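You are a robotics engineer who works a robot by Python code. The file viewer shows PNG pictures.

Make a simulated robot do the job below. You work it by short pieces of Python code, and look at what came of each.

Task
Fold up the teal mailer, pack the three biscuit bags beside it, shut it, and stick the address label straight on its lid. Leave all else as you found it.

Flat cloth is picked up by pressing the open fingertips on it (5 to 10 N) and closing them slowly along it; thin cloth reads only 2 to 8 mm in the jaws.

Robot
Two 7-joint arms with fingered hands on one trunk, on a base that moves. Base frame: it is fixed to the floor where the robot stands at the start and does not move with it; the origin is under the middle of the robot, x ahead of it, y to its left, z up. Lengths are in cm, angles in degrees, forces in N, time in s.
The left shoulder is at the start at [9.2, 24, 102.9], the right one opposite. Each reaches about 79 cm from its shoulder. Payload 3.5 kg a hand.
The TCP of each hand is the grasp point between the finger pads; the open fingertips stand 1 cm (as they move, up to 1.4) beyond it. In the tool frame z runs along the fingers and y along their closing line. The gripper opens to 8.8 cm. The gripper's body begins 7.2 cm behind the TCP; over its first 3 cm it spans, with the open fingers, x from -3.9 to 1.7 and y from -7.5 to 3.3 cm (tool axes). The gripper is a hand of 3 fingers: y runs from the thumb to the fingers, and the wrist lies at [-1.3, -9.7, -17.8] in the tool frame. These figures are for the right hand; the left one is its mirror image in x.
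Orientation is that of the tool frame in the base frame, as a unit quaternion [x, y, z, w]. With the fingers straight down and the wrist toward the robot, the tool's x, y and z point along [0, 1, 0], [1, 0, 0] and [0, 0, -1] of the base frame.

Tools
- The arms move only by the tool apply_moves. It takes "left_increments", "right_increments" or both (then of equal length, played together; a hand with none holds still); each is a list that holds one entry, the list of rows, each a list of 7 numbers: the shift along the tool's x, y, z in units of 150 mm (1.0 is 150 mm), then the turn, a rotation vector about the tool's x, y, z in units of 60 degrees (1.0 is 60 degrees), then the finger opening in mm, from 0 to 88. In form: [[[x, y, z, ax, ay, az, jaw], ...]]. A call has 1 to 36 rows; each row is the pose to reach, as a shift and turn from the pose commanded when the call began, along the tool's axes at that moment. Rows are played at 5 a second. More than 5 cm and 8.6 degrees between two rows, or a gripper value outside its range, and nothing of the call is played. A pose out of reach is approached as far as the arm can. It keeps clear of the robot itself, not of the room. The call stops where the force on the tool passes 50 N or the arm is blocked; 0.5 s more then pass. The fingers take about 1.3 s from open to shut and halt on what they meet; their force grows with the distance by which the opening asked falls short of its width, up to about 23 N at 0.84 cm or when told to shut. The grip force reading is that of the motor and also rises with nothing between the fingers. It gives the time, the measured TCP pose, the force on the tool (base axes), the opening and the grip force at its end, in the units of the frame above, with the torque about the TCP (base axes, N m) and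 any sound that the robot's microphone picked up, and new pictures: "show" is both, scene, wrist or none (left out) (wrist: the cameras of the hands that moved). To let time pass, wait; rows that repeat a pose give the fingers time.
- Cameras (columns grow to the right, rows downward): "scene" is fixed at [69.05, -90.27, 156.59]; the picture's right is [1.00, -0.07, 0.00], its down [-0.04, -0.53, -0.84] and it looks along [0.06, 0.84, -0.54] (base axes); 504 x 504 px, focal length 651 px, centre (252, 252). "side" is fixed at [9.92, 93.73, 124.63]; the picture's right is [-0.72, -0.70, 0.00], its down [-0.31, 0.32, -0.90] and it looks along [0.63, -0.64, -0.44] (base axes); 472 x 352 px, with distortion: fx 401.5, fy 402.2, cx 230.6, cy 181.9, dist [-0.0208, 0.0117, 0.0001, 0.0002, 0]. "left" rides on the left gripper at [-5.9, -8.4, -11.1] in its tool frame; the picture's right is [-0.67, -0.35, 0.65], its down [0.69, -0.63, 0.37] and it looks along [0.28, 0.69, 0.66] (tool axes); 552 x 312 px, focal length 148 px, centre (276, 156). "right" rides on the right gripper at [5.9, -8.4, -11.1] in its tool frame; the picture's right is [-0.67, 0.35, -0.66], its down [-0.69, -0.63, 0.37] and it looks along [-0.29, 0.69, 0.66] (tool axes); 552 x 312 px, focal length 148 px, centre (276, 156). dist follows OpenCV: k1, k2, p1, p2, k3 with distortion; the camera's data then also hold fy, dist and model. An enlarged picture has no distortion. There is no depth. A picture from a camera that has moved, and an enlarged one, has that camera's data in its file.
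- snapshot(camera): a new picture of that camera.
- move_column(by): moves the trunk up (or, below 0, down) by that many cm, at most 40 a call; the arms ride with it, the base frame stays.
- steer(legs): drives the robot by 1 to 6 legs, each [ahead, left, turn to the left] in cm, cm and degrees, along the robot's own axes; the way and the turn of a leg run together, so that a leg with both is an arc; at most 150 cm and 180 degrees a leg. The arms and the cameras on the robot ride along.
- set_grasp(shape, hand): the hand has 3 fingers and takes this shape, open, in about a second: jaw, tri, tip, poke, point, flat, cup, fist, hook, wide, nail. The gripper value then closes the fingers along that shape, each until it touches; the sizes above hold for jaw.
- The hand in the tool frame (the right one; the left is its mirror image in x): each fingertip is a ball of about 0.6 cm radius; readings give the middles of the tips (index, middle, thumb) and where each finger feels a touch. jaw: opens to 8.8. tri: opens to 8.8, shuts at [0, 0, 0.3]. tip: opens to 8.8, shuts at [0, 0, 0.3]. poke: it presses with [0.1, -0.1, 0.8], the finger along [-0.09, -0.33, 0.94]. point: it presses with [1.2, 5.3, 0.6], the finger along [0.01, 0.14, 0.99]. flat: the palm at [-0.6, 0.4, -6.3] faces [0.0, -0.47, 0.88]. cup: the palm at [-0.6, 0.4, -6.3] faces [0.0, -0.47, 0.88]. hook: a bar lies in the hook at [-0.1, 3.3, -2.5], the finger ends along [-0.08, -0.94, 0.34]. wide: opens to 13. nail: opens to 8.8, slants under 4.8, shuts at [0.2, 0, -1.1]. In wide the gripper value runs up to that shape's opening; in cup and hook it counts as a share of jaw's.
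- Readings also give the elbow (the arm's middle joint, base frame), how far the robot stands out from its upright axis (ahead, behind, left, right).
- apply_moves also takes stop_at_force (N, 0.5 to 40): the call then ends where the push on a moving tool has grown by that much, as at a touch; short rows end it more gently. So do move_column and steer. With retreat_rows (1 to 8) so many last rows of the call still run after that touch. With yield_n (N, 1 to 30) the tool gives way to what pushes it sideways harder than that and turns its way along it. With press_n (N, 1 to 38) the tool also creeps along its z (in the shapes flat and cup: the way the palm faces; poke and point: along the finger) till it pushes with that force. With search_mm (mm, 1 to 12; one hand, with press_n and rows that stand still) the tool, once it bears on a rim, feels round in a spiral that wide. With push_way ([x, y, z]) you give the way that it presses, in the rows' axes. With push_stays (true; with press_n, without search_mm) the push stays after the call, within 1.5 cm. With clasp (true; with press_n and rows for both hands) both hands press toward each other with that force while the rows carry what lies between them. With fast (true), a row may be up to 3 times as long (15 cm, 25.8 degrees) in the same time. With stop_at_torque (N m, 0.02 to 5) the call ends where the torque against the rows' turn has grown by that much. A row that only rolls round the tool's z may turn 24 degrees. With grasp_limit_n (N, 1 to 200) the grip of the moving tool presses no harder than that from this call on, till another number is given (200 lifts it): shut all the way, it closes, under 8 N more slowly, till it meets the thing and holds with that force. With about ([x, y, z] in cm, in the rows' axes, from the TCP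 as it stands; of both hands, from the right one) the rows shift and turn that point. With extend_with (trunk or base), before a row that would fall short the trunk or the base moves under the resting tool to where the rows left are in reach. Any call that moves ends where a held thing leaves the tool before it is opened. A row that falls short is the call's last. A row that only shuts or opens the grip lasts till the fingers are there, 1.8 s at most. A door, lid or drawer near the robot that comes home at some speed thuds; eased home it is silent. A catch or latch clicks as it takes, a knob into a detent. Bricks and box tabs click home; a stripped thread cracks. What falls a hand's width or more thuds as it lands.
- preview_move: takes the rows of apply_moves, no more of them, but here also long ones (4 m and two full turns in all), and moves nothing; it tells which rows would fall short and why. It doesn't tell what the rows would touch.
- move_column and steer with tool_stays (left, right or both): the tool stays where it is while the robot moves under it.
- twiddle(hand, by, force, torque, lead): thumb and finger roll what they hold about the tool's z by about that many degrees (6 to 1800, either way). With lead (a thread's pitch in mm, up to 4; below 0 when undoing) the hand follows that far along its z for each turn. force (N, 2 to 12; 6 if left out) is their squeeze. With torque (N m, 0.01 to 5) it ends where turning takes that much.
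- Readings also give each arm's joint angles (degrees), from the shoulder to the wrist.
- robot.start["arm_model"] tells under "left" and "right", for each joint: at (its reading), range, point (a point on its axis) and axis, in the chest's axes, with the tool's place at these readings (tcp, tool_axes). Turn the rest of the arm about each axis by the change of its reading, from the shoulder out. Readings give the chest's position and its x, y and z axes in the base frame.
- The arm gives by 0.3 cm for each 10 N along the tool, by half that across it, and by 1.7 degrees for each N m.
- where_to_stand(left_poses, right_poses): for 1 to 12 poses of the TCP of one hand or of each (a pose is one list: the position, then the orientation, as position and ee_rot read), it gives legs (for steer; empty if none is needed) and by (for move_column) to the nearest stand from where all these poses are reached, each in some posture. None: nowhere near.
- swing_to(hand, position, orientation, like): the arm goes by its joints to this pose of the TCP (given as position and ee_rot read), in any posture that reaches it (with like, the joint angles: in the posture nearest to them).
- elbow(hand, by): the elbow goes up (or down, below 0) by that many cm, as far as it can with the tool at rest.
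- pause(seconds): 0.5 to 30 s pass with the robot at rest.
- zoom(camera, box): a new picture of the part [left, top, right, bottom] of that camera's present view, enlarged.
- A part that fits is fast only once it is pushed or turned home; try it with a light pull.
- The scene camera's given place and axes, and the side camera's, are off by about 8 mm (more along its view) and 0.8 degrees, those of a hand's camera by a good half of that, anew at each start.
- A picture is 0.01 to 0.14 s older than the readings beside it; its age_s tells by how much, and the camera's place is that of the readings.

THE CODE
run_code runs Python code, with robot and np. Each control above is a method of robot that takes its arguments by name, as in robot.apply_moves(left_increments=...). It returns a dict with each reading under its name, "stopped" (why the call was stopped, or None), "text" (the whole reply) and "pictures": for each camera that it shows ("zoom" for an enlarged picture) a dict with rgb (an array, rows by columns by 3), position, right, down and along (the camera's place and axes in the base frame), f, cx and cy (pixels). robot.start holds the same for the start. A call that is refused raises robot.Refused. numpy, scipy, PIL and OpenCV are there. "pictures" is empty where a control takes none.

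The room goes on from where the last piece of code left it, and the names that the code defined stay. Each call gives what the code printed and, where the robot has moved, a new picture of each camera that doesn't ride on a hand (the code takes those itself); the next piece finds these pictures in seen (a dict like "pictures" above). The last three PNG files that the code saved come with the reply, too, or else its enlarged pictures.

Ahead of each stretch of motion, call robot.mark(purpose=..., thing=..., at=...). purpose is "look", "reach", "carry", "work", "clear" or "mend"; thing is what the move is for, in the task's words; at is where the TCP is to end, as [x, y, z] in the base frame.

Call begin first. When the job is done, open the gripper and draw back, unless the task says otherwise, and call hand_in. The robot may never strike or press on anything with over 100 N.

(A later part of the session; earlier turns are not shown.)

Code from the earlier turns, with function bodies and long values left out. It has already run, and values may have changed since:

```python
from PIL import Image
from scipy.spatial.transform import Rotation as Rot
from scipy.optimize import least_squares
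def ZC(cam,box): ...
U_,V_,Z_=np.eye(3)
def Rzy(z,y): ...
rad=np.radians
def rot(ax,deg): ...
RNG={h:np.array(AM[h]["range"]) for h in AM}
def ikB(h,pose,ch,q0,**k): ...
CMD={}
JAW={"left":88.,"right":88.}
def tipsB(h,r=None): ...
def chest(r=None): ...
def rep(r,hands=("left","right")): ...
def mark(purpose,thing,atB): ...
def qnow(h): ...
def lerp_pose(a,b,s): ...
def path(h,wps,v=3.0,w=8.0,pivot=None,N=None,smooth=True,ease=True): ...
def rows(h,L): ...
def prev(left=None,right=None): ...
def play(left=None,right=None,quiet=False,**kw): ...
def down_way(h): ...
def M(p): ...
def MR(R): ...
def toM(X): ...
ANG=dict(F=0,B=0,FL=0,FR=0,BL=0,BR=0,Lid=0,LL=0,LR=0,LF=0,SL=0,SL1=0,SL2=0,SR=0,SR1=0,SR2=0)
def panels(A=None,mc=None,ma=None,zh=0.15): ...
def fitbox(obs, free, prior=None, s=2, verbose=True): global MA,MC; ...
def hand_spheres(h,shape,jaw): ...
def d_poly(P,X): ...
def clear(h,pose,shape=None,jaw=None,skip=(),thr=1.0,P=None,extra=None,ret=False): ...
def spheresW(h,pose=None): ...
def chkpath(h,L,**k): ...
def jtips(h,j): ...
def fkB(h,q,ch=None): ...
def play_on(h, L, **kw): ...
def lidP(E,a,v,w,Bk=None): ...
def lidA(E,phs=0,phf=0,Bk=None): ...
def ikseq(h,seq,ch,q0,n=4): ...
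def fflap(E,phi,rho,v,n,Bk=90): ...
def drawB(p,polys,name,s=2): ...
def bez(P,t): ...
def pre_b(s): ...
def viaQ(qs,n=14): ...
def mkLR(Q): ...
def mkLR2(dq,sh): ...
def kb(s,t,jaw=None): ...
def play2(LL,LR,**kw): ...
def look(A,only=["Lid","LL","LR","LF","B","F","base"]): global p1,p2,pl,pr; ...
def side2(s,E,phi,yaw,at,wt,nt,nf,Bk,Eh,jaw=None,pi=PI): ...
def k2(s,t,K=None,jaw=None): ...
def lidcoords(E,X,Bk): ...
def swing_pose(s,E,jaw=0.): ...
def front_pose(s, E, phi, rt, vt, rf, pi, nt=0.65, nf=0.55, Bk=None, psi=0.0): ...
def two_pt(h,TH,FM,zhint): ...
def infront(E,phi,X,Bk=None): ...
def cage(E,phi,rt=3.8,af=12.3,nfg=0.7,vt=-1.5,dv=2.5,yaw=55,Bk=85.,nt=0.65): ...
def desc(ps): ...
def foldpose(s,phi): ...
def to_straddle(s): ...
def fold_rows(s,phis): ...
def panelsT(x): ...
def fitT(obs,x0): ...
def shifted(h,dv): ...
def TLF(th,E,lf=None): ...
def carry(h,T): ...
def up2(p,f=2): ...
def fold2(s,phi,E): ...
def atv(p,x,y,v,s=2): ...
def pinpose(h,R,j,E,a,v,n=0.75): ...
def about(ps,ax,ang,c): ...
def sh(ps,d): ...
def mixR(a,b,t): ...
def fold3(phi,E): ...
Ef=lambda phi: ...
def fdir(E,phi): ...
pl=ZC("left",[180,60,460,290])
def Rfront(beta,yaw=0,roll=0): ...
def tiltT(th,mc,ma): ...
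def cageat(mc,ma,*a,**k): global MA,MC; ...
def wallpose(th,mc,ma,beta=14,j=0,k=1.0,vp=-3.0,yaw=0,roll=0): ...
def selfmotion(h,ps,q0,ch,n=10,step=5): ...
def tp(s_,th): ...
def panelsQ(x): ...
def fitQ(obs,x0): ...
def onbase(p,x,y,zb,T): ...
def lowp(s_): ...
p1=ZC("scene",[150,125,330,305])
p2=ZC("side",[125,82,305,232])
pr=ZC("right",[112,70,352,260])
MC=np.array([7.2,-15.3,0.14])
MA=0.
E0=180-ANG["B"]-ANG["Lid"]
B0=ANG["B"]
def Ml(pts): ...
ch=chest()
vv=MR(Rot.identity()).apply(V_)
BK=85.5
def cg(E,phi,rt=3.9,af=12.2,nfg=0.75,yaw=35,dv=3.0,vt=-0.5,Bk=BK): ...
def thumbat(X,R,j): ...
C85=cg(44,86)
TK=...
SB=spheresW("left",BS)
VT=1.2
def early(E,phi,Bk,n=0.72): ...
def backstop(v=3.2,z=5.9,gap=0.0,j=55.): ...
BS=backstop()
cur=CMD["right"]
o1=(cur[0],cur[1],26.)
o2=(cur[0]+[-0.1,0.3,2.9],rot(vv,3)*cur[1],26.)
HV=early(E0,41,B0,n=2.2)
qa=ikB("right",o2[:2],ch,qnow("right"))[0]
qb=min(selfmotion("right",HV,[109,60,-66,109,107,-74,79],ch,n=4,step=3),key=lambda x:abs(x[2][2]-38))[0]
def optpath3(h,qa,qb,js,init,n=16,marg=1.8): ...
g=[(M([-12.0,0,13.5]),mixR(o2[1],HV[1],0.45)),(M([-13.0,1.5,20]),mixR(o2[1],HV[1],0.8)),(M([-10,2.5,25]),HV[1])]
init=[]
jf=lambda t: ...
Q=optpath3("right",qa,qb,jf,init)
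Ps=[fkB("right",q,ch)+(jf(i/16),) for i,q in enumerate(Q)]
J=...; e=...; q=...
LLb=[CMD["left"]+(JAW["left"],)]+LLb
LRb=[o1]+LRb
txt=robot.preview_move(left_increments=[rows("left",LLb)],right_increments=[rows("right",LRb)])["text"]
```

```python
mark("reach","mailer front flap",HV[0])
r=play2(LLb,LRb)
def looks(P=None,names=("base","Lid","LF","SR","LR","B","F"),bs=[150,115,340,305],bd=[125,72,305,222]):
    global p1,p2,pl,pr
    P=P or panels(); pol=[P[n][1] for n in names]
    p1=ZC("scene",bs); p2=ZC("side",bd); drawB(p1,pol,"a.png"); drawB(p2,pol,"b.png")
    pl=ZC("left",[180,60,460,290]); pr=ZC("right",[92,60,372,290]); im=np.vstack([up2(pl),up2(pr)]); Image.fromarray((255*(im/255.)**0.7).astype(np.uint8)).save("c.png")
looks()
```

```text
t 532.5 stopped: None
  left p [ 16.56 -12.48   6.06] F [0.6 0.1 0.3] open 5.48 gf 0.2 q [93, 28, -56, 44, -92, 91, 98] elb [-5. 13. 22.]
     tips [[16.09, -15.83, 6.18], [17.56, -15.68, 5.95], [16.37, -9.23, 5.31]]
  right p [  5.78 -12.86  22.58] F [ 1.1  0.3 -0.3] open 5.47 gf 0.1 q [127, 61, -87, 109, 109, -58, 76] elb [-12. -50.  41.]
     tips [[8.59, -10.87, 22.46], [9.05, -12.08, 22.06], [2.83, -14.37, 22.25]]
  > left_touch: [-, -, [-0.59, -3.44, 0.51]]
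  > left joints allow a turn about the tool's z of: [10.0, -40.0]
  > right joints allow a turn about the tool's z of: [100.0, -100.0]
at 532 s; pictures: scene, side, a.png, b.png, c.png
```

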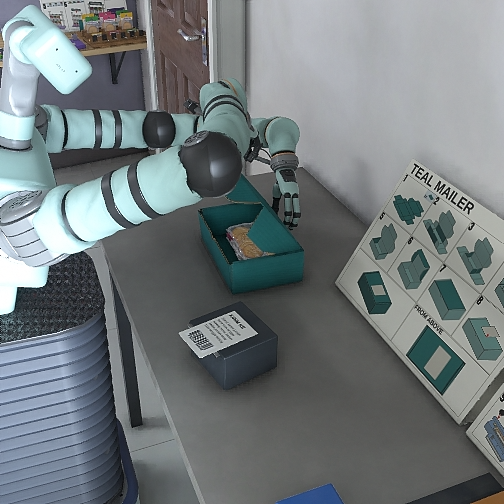

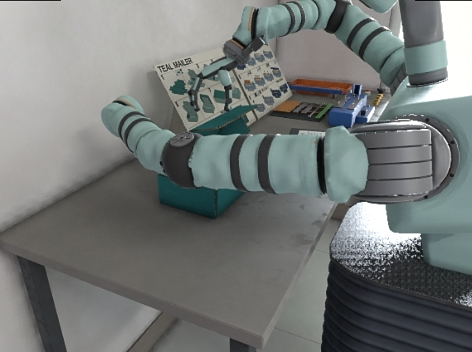

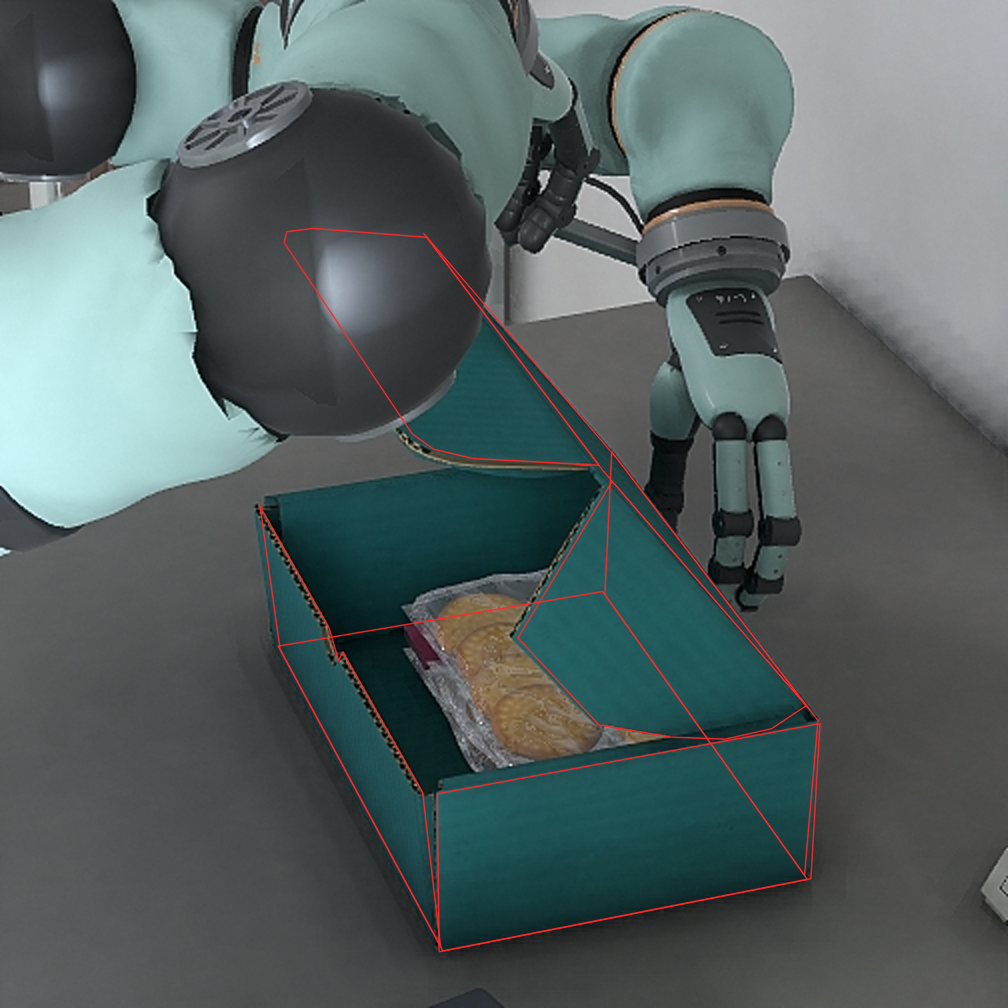

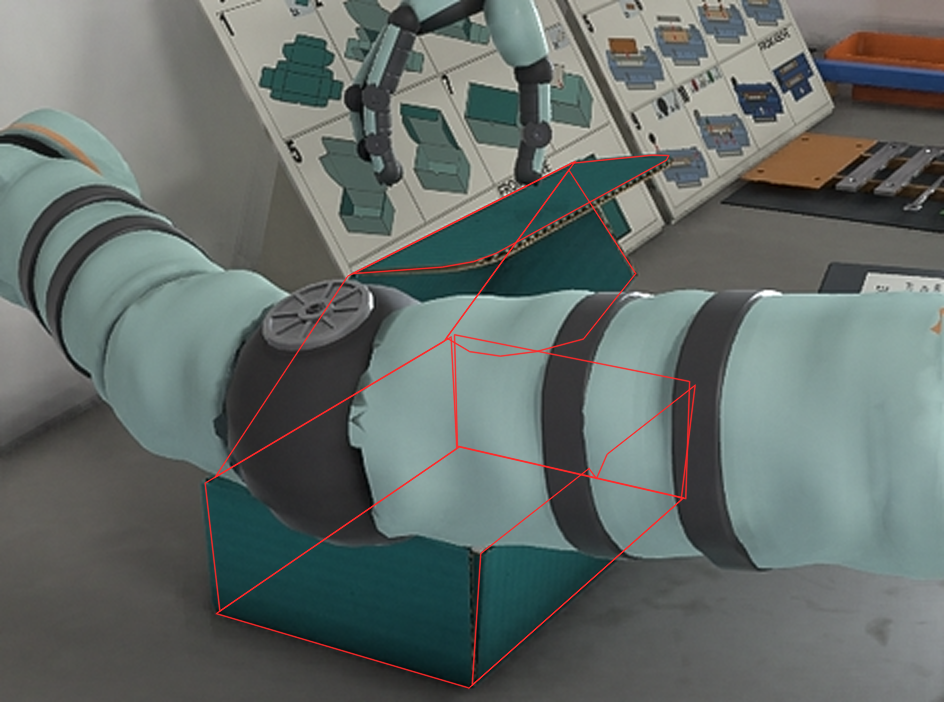

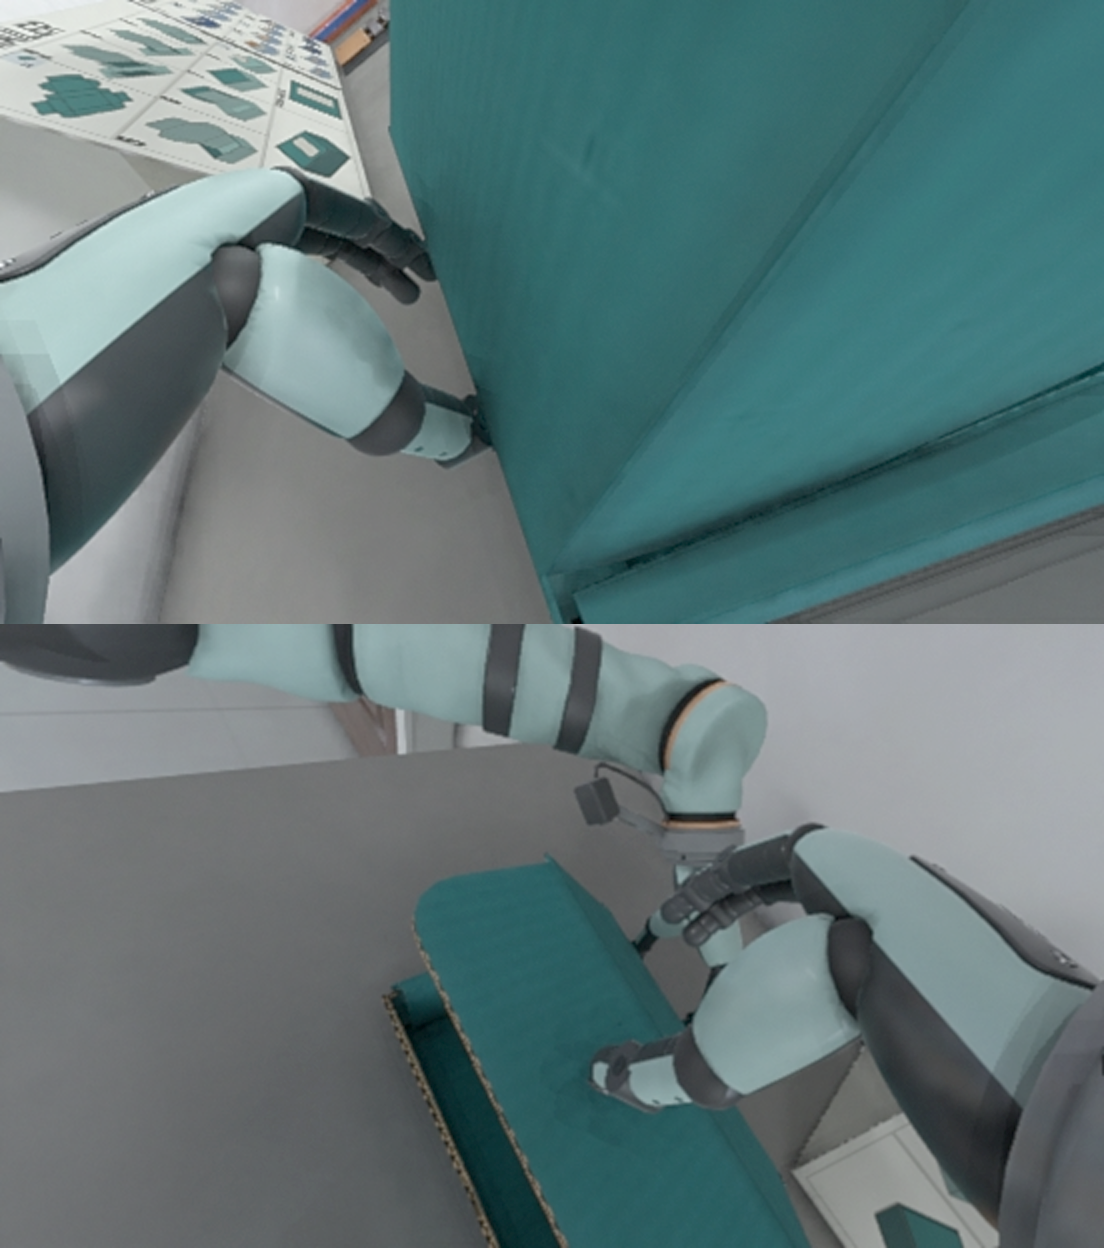

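```python
MC[2]=0.14
obs=[(p1,438,950,"SR",-7.75,-12),(p1,812,879,"SR",7.75,-12),(p1,821,724,"SR",7.75,-19.3),(p1,438,794,"SR",-7.75,-19.3),(p1,593,466,"Lid",29.75,-10.9),(p1,398,431,"LF",36.45,-8.7),(p1,511,635,"LR",26.9,-17.3),(p1,256,507,"F",-14.9,11.7),
(p2,349,274,"Lid",29.75,10.9),(p2,670,158,"LF",36.45,-8.7),(p2,204,486,"SL",7.75,19.3),(p2,638,273,"LR",26.9,-17.3),(p2,470,686,"SL",-7.75,12),(p2,217,611,"SL",7.75,12)]
fitbox(obs,["u","v","a","B","Lid","F","LF"]); MC[2]=0
E0=180-ANG["B"]-ANG["Lid"]; B0=ANG["B"]; print(MC,MA,E0,B0,toM(tipsB("left")).round(2).tolist())
BK=87.3
C85=cg(44,86,vt=VT,Bk=BK)
TK=[early(E0,41,B0),early(51,55,88),early(47.5,70,BK),C85,cg(39,98,vt=VT,Bk=BK),cg(31,105,vt=VT,Bk=BK)]
L4=path("right",TK,v=1.0,w=5); print(len(L4)); prev(right=L4)
mark("work","mailer front flap",L4[-1][0])
r=play_on("right",L4); rep(r)
looks(panels(lidA(31,87,105,BK)))
```

```text
{'u': np.float64(7.36), 'v': np.float64(-15.63), 'a': np.float64(-1.75), 'B': np.float64(90.2), 'Lid': np.float64(35.92), 'F': np.float64(83.44), 'LF': np.float64(41.24)} res cm [0.04 0.12 0.12 0.14 0.12 0.24 0.04 0.1  0.14 0.07 0.23 0.14 0.07 0.16]
[  7.36486285 -15.62970525   0.        ] -1.7456572469149516 53.87618206962498 90.2011368640016 [[8.72, 0.06, 6.18], [10.19, 0.26, 5.95], [8.8, 6.67, 5.31]]
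13
every row is in reach
right fingertips at the last pose, as now bent (base frame): [[73.2, 35.9, 92.6], [74.4, 35.1, 92.4], [70.1, 31.1, 89.3]]
t 535.5 stopped: None
  left p [ 16.59 -12.51   6.1 ] F [ 2.6 -0.8  0.3] open 5.5 gf 0.0 q [93, 28, -55, 44, -92, 91, 98] elb [-5. 13. 22.]
     tips [[16.13, -15.86, 6.23], [17.6, -15.71, 6.0], [16.36, -9.13, 5.47]]
  right p [  2.95 -12.96  13.09] F [-2.1  0.9  2.3] open 4.9 gf 0.1 q [104, 63, -86, 135, 35, -61, 113] elb [-10. -53.  31.]
     tips [[5.09, -10.94, 14.41], [5.76, -12.12, 14.11], [0.45, -14.34, 11.34]]
  > left_touch: [[-0.95, 3.27, 0.4], -, [-0.47, -3.53, 0.22]]
  > right_touch: [-, -, [-0.28, -3.43, 0.84]]
  > right joints allow a turn about the tool's z of: [50.0, -310.0]
at 536 s; pictures: scene, side, a.png, b.png, c.png
```

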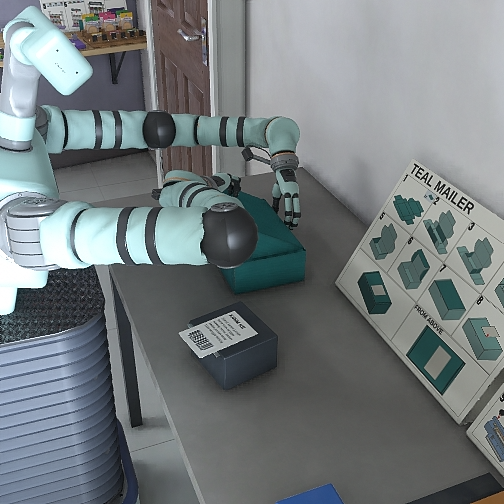

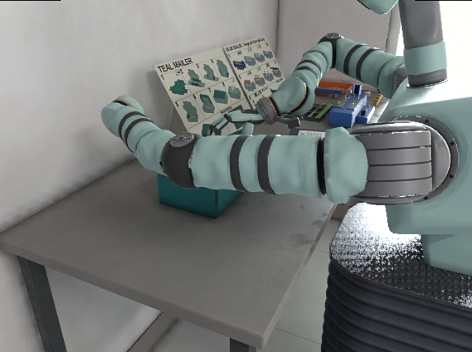

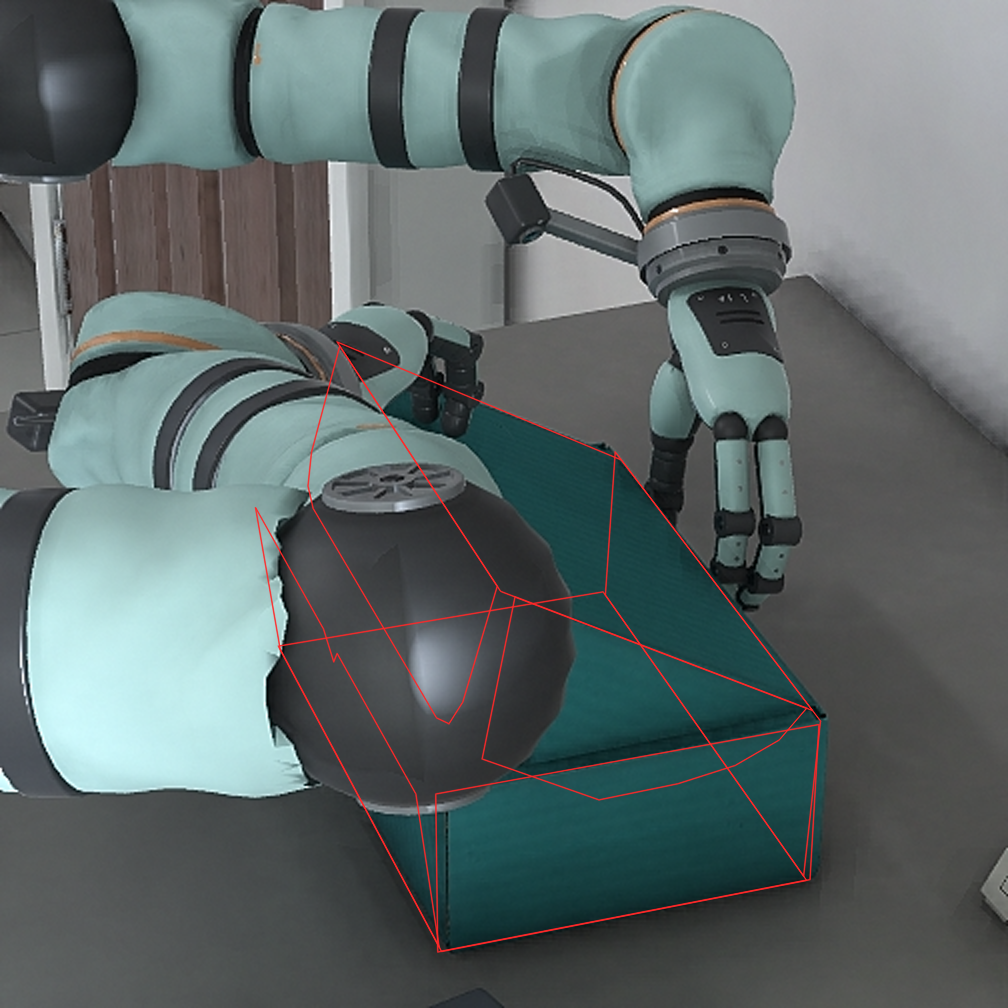

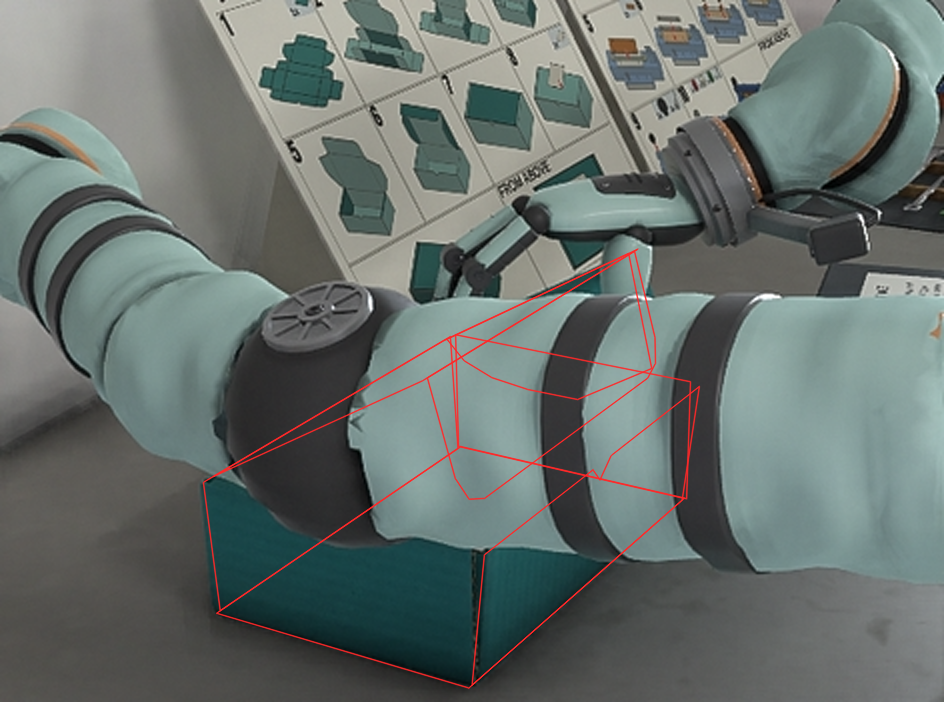

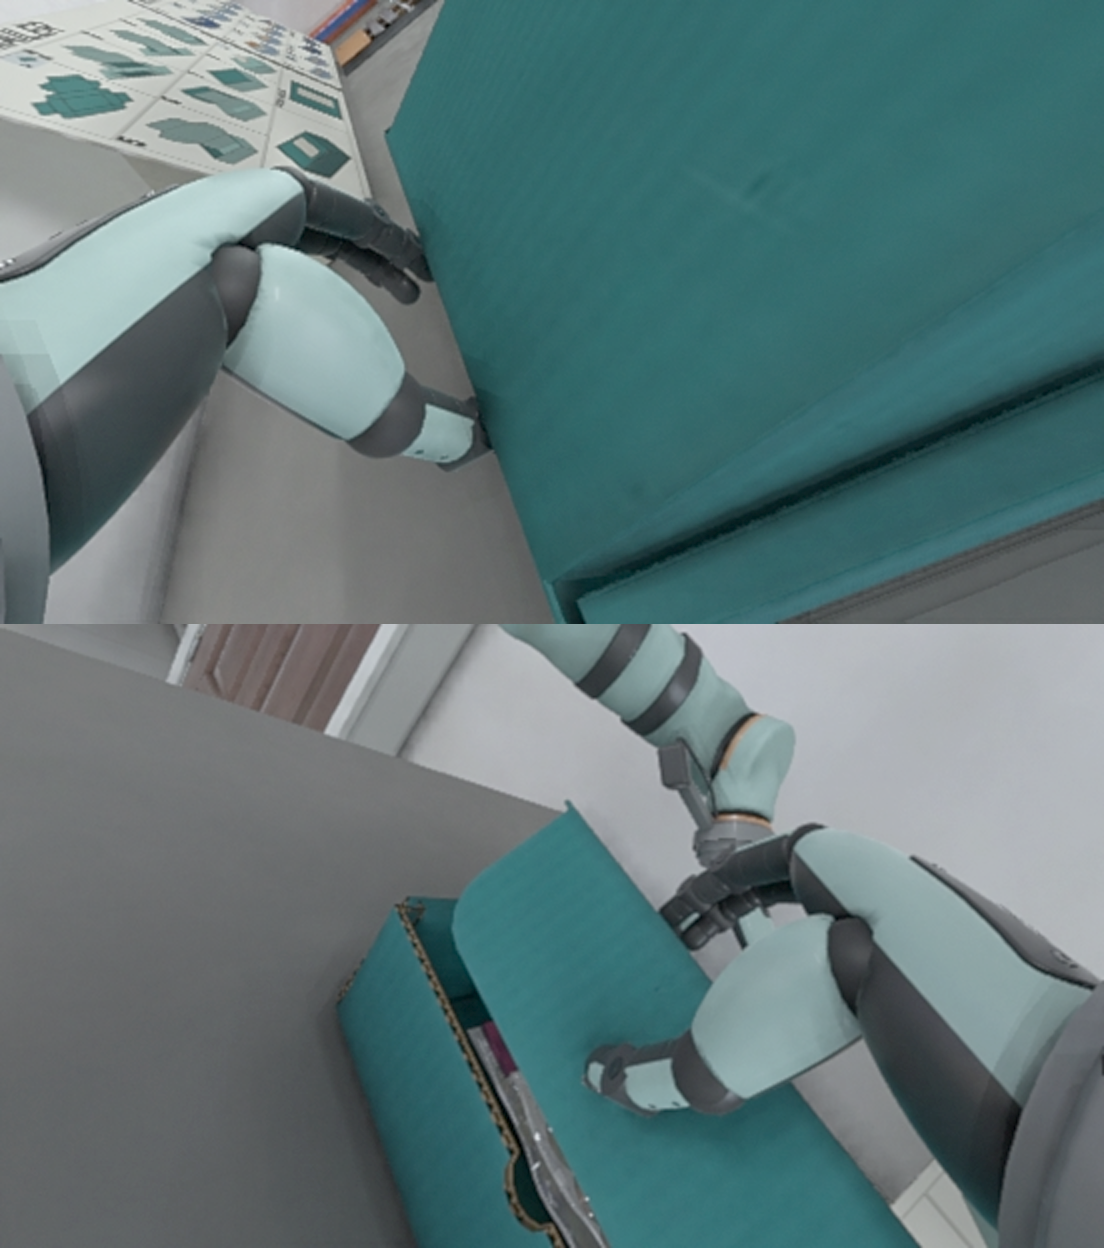

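```python
MC[2]=0.14; ANG.update(lidA(29,87,103,BK))
obs=[(p1,448,948,"SR",-7.75,-12),(p1,819,878,"SR",7.75,-12),(p1,826,722,"SR",7.75,-19.3),(p1,604,441,"B",14.85,11.7),(p2,470,686,"SL",-7.75,12),(p2,217,611,"SL",7.75,12),
(pr,568,177,"Lid",29.75,10.9),(pr,454,313,"LF",36.45,8.7),(pr,474,255,"LF",34.7,10.5),(pr,398,281,"F",-14.9,11.7),(pr,337,382,"base",-7.6,12),(pr,514,524,"F",-14.9,1)]
fitbox(obs,["u","v","a","B","Lid","F","LF"]); MC[2]=0
E0=180-ANG["B"]-ANG["Lid"]; B0=ANG["B"]; print(MC,MA,E0,B0,"tip",fflap(E0,ANG["LF"],6.7,0,0,B0).round(2))
P_=panels(); drawB(pr,[P_[n][1] for n in ("LF","F","Lid")],"c.png")
Ti=np.linalg.inv(P_["LF"][0]); print((Ti@np.r_[tipsB("right")[2],1])[:3].round(2),lidcoords(E0,tipsB("right"),B0).round(2).tolist())
```

```text
{'u': np.float64(7.54), 'v': np.float64(-15.88), 'a': np.float64(-0.87), 'B': np.float64(89.45), 'Lid': np.float64(60.84), 'F': np.float64(85.69), 'LF': np.float64(100.64)} res cm [0.19 0.06 0.12 0.53 0.31 0.12 0.32 0.07 0.11 0.25 0.34 0.12]
[  7.54011738 -15.88309993   0.        ] -0.8717123576029007 29.712469253856618 89.44883354430578 tip [-7.46  0.    8.45]
[33.61  1.44 -0.46] [[12.33, 4.9, -1.03], [11.58, 3.74, -1.11], [14.79, 1.44, 3.91]]
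at 536 s; pictures: c.png
```

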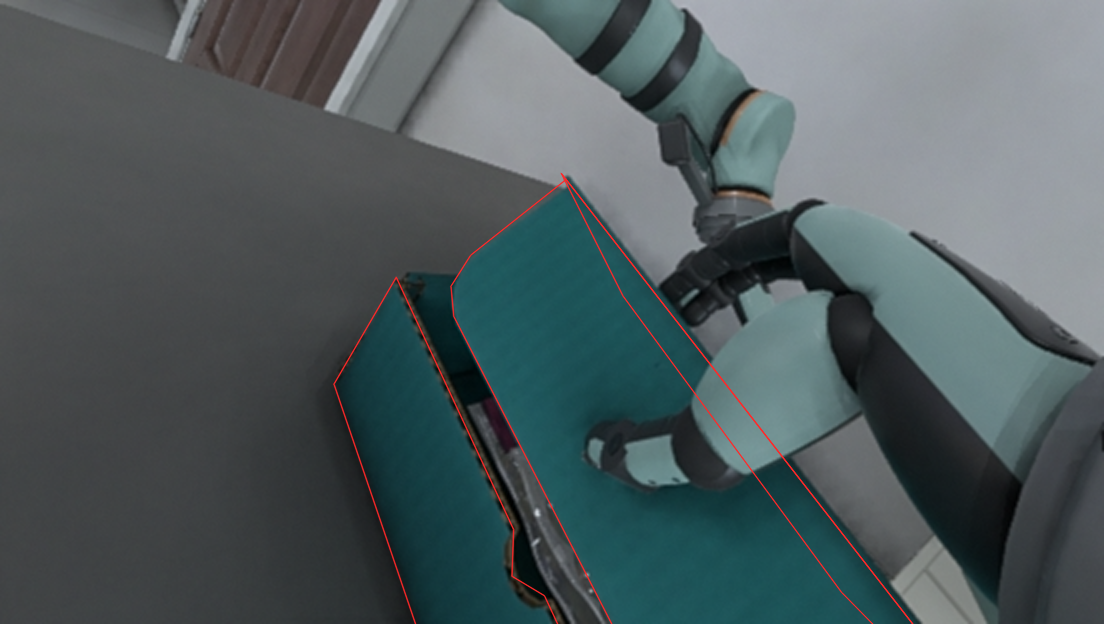

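```python
BK=89.
TK=[cg(28.5,104,vt=1.4,Bk=BK),cg(24,104,vt=1.4,Bk=BK),cg(20,103,vt=1.4,Bk=BK)]
L5=path("right",TK,v=0.7,w=4); print(len(L5),[x[0].round(1) for x in TK]); chkpath("right",L5[-1:],P=panels(lidA(20,87,103,BK)),thr=1.0)
mark("work","mailer front flap",L5[-1][0])
r=play_on("right",L5,stop_at_force=12); rep(r)
P_=panels(lidA(20,87,103,BK)); looks(P_); drawB(pr,[P_[n][1] for n in ("LF","F","Lid")],"b.png")
```

```text
5 [array([  2.7, -12.9,  12.7]), array([  2.3, -12.9,  11.7]), array([  2. , -12.9,  10.8])]
   row 0 {'F': ('thumbtip', 0.7), 'Lid': ('indextip', -0.0), 'LF': ('thumbtip', -0.1)}
t 537.4 stopped: None
  left p [ 16.6  -12.52   6.09] F [ 3.   0.6 -0.4] open 5.38 gf 0.0 q [93, 28, -55, 44, -92, 91, 98] elb [-5. 13. 22.]
     tips [[16.22, -15.91, 6.22], [17.6, -15.72, 5.99], [16.37, -9.14, 5.46]]
  right p [  1.73 -13.15  10.88] F [-2.6 -1.5  2.1] open 5.0 gf 0.0 q [93, 63, -86, 138, 14, -60, 116] elb [-11. -55.  26.]
     tips [[3.48, -11.06, 12.55], [4.32, -12.21, 12.31], [-0.06, -14.56, 8.74]]
  > left_touch: [[-1.01, 3.36, 0.32], -, [-0.59, -3.48, 0.3]]
  > right_touch: [[0.62, 2.78, 0.54], -, [-0.55, -3.24, 0.84]]
  > right joints allow a turn about the tool's z of: [90.0, -300.0]
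at 537 s; pictures: scene, side, a.png, c.png, b.png
```

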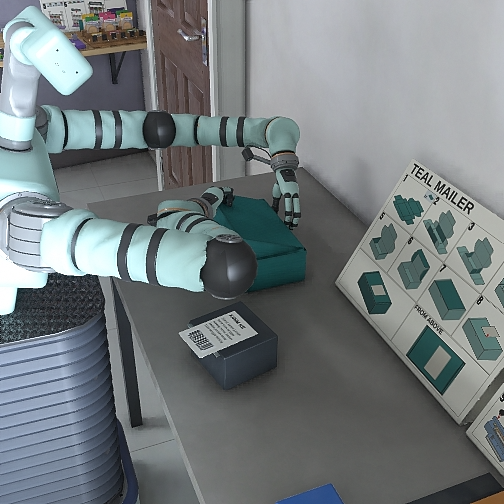

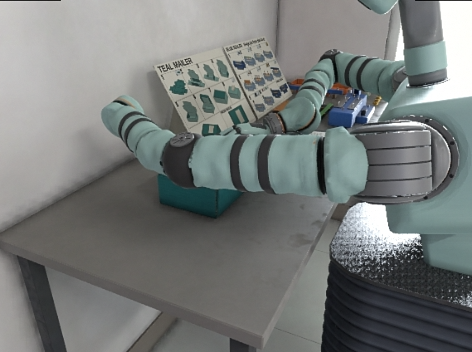

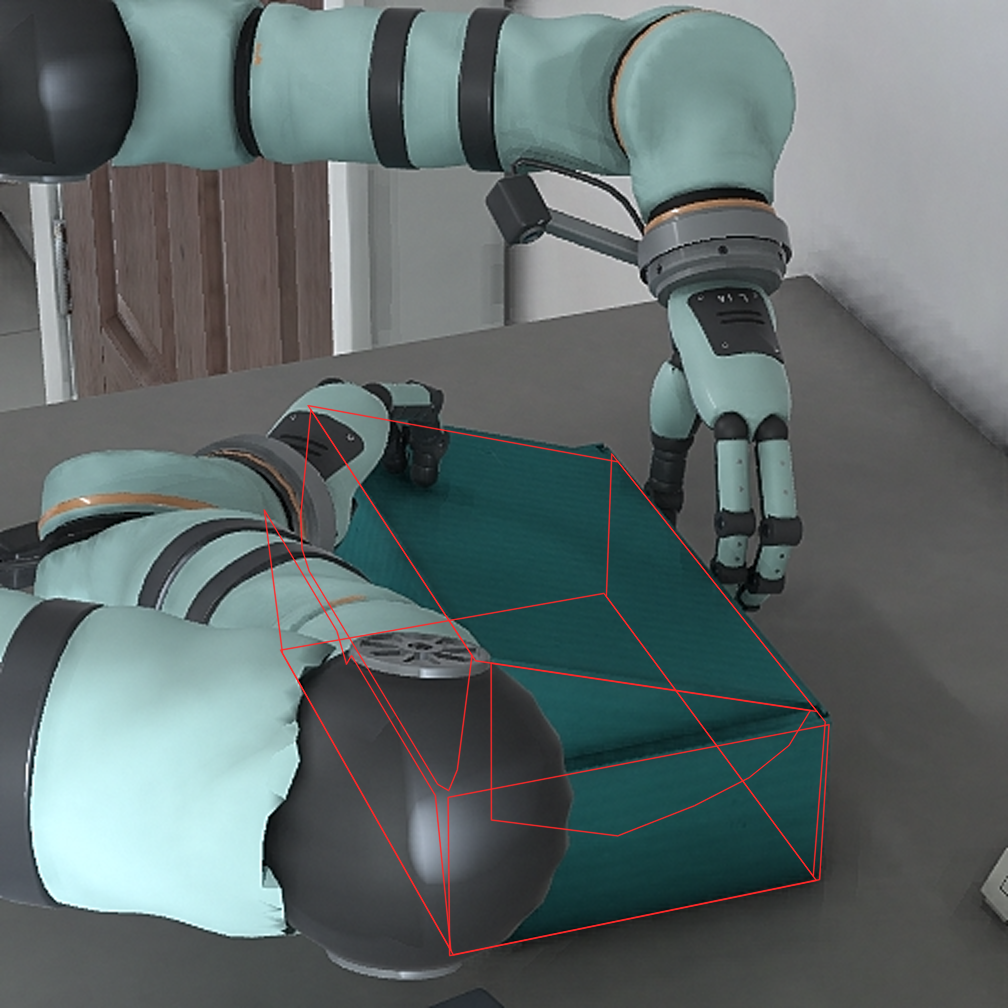

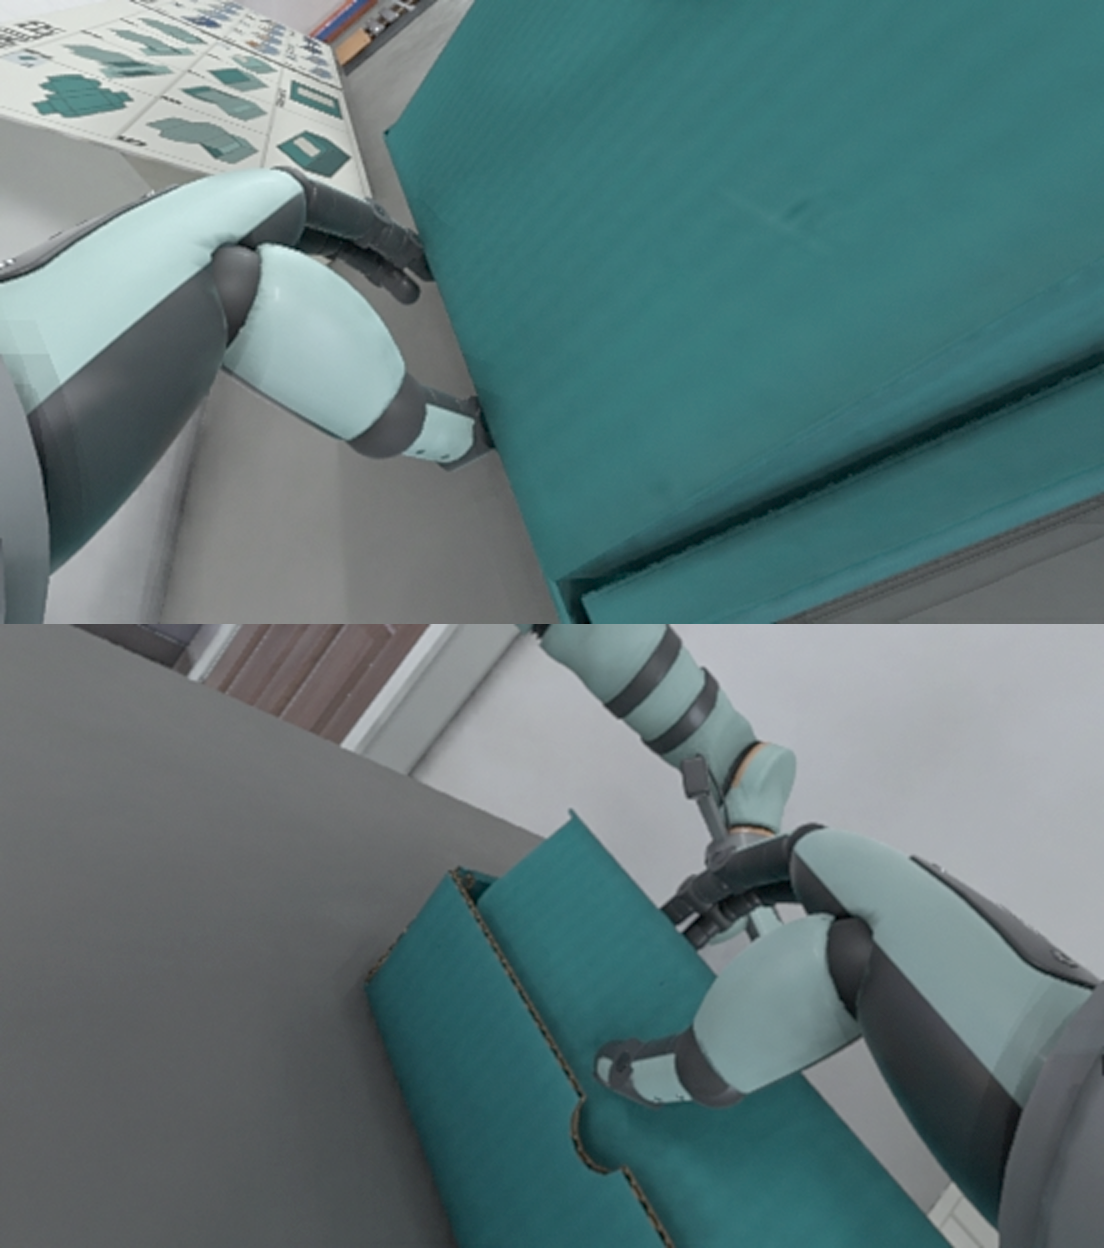

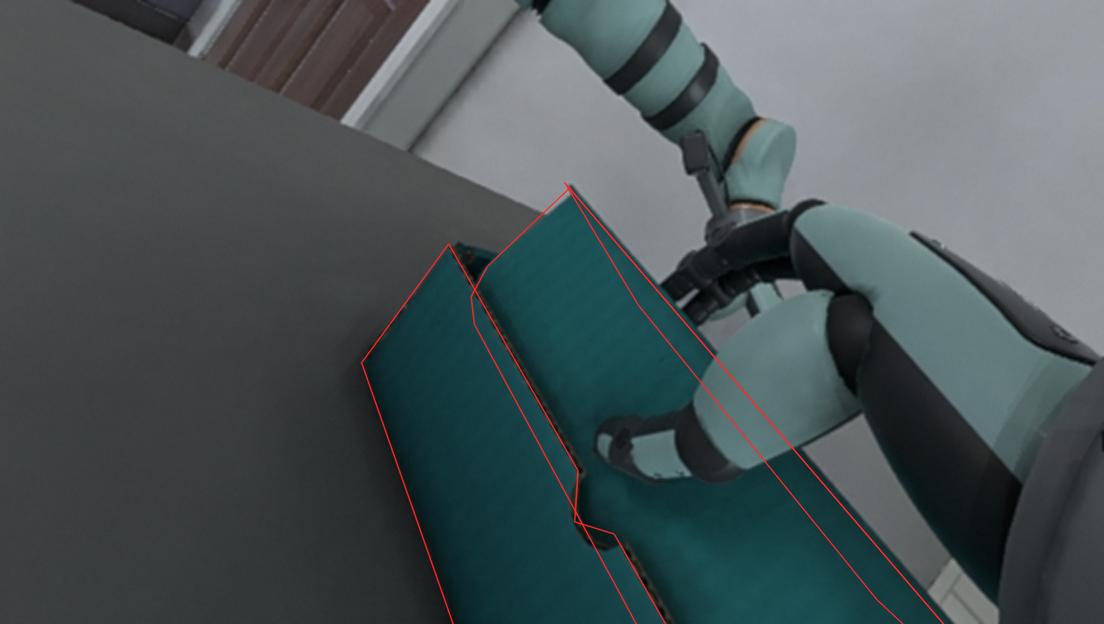

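```python
zh=toM(MC+CMD["right"][1].apply([0,0,1]))
def lidpush(E,TH,af=12.2,nfg=0.75,v=4.4):
    n=nfg
    for it in range(5):
        ps=two_pt("right",np.array(TH,float),lidP(E,af,v,-n,BK),zh+[0,-0.1,-0.2]); T=lidcoords(E,ps[0]+ps[1].apply(jtips("right",ps[2])),BK); n+=nfg+T[:2,2].max()
    return ps
TK=[(19.5,lidpush(19.5,(-9.2,1.2,9.3))),(16,lidpush(16,(-10.7,1.0,8.9))),(8,lidpush(8,(-11.0,1.0,7.4))),(0.5,lidpush(0.5,(-11.0,1.0,6.0)))]
for E,ps in TK: print(E,ps[0].round(1),round(ps[2]),ps[1].apply([0,0,1]).round(2),ps[1].apply([0,1,0]).round(2),clear("right",ps,P=panels(lidA(E,87,90+E*0.4,BK)),thr=1.2))
L6=path("right",[x[1] for x in TK],v=0.8,w=5); print(len(L6)); prev(right=L6)
mark("work","mailer lid",L6[-1][0])
r=play_on("right",L6,stop_at_force=18); rep(r)
if not r["stopped"]:
    r=play(right=[CMD["right"]+(JAW["right"],)]*5,press_n=9,push_way=down_way("right"))
P_=panels(lidA(0,87,90,BK)); looks(P_,("base","Lid","SR","B","F"))
```

```text
19.5 [  1.2 -12.9  11. ] 59 [ 0.33  0.28 -0.9 ] [0.78 0.45 0.43] {'Lid': ('indextip', -0.0)}
16 [  0.3 -13.   10.4] 69 [ 0.25  0.25 -0.94] [0.84 0.42 0.34] {'Lid': ('indextip', -0.0)}
8 [ -0.1 -13.    8.9] 67 [ 0.24  0.25 -0.94] [0.84 0.43 0.33] {'Lid': ('middletip', -0.0)}
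0.5 [ -0.2 -13.    7.4] 65 [ 0.23  0.24 -0.94] [0.84 0.45 0.32] {'Lid': ('middletip', -0.0)}
10
every row is in reach
right fingertips at the last pose, as now bent (base frame): [[70.5, 34.6, 86.1], [71.4, 33.6, 85.9], [66.8, 30.1, 84.0]]
t 540.4 stopped: None
  left p [ 16.54 -12.52   6.11] F [-0.1 -0.1  0.7] open 5.37 gf 0.0 q [93, 27, -56, 43, -92, 91, 98] elb [-5. 13. 22.]
     tips [[16.15, -15.9, 6.25], [17.54, -15.71, 6.01], [16.32, -9.14, 5.48]]
  right p [ -0.34 -13.11   7.4 ] F [-0.3 -0.2  3.5] open 6.63 gf 0.1 q [101, 55, -89, 137, 45, -78, 120] elb [ -9. -50.  29.]
     tips [[2.56, -10.92, 8.37], [3.47, -12.05, 8.37], [-3.45, -14.76, 5.87]]
  > right_touch: [-, [-1.34, 4.16, 1.03], -]
  > right joints allow a turn about the tool's z of: [40.0, -240.0]
t 541.6 stopped: None
  right p [ -0.27 -13.36   6.99] F [-0.  -0.5  5.9] open 6.67 gf 0.0 q [100, 55, -89, 137, 44, -78, 120] elb [ -9. -50.  28.]
     tips [[2.73, -11.14, 8.06], [3.37, -12.36, 7.82], [-3.41, -15.03, 5.43]]
  > left_mean force: [-0.13, -0.07, 0.22]
  > right_mean force: [0.78, 0.18, 3.83]
  > right_touch: [-, [-1.2, 3.84, 0.99], -]
  > right joints allow a turn about the tool's z of: [40.0, -240.0]
at 542 s; pictures: scene, side, a.png, b.png, c.png
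```

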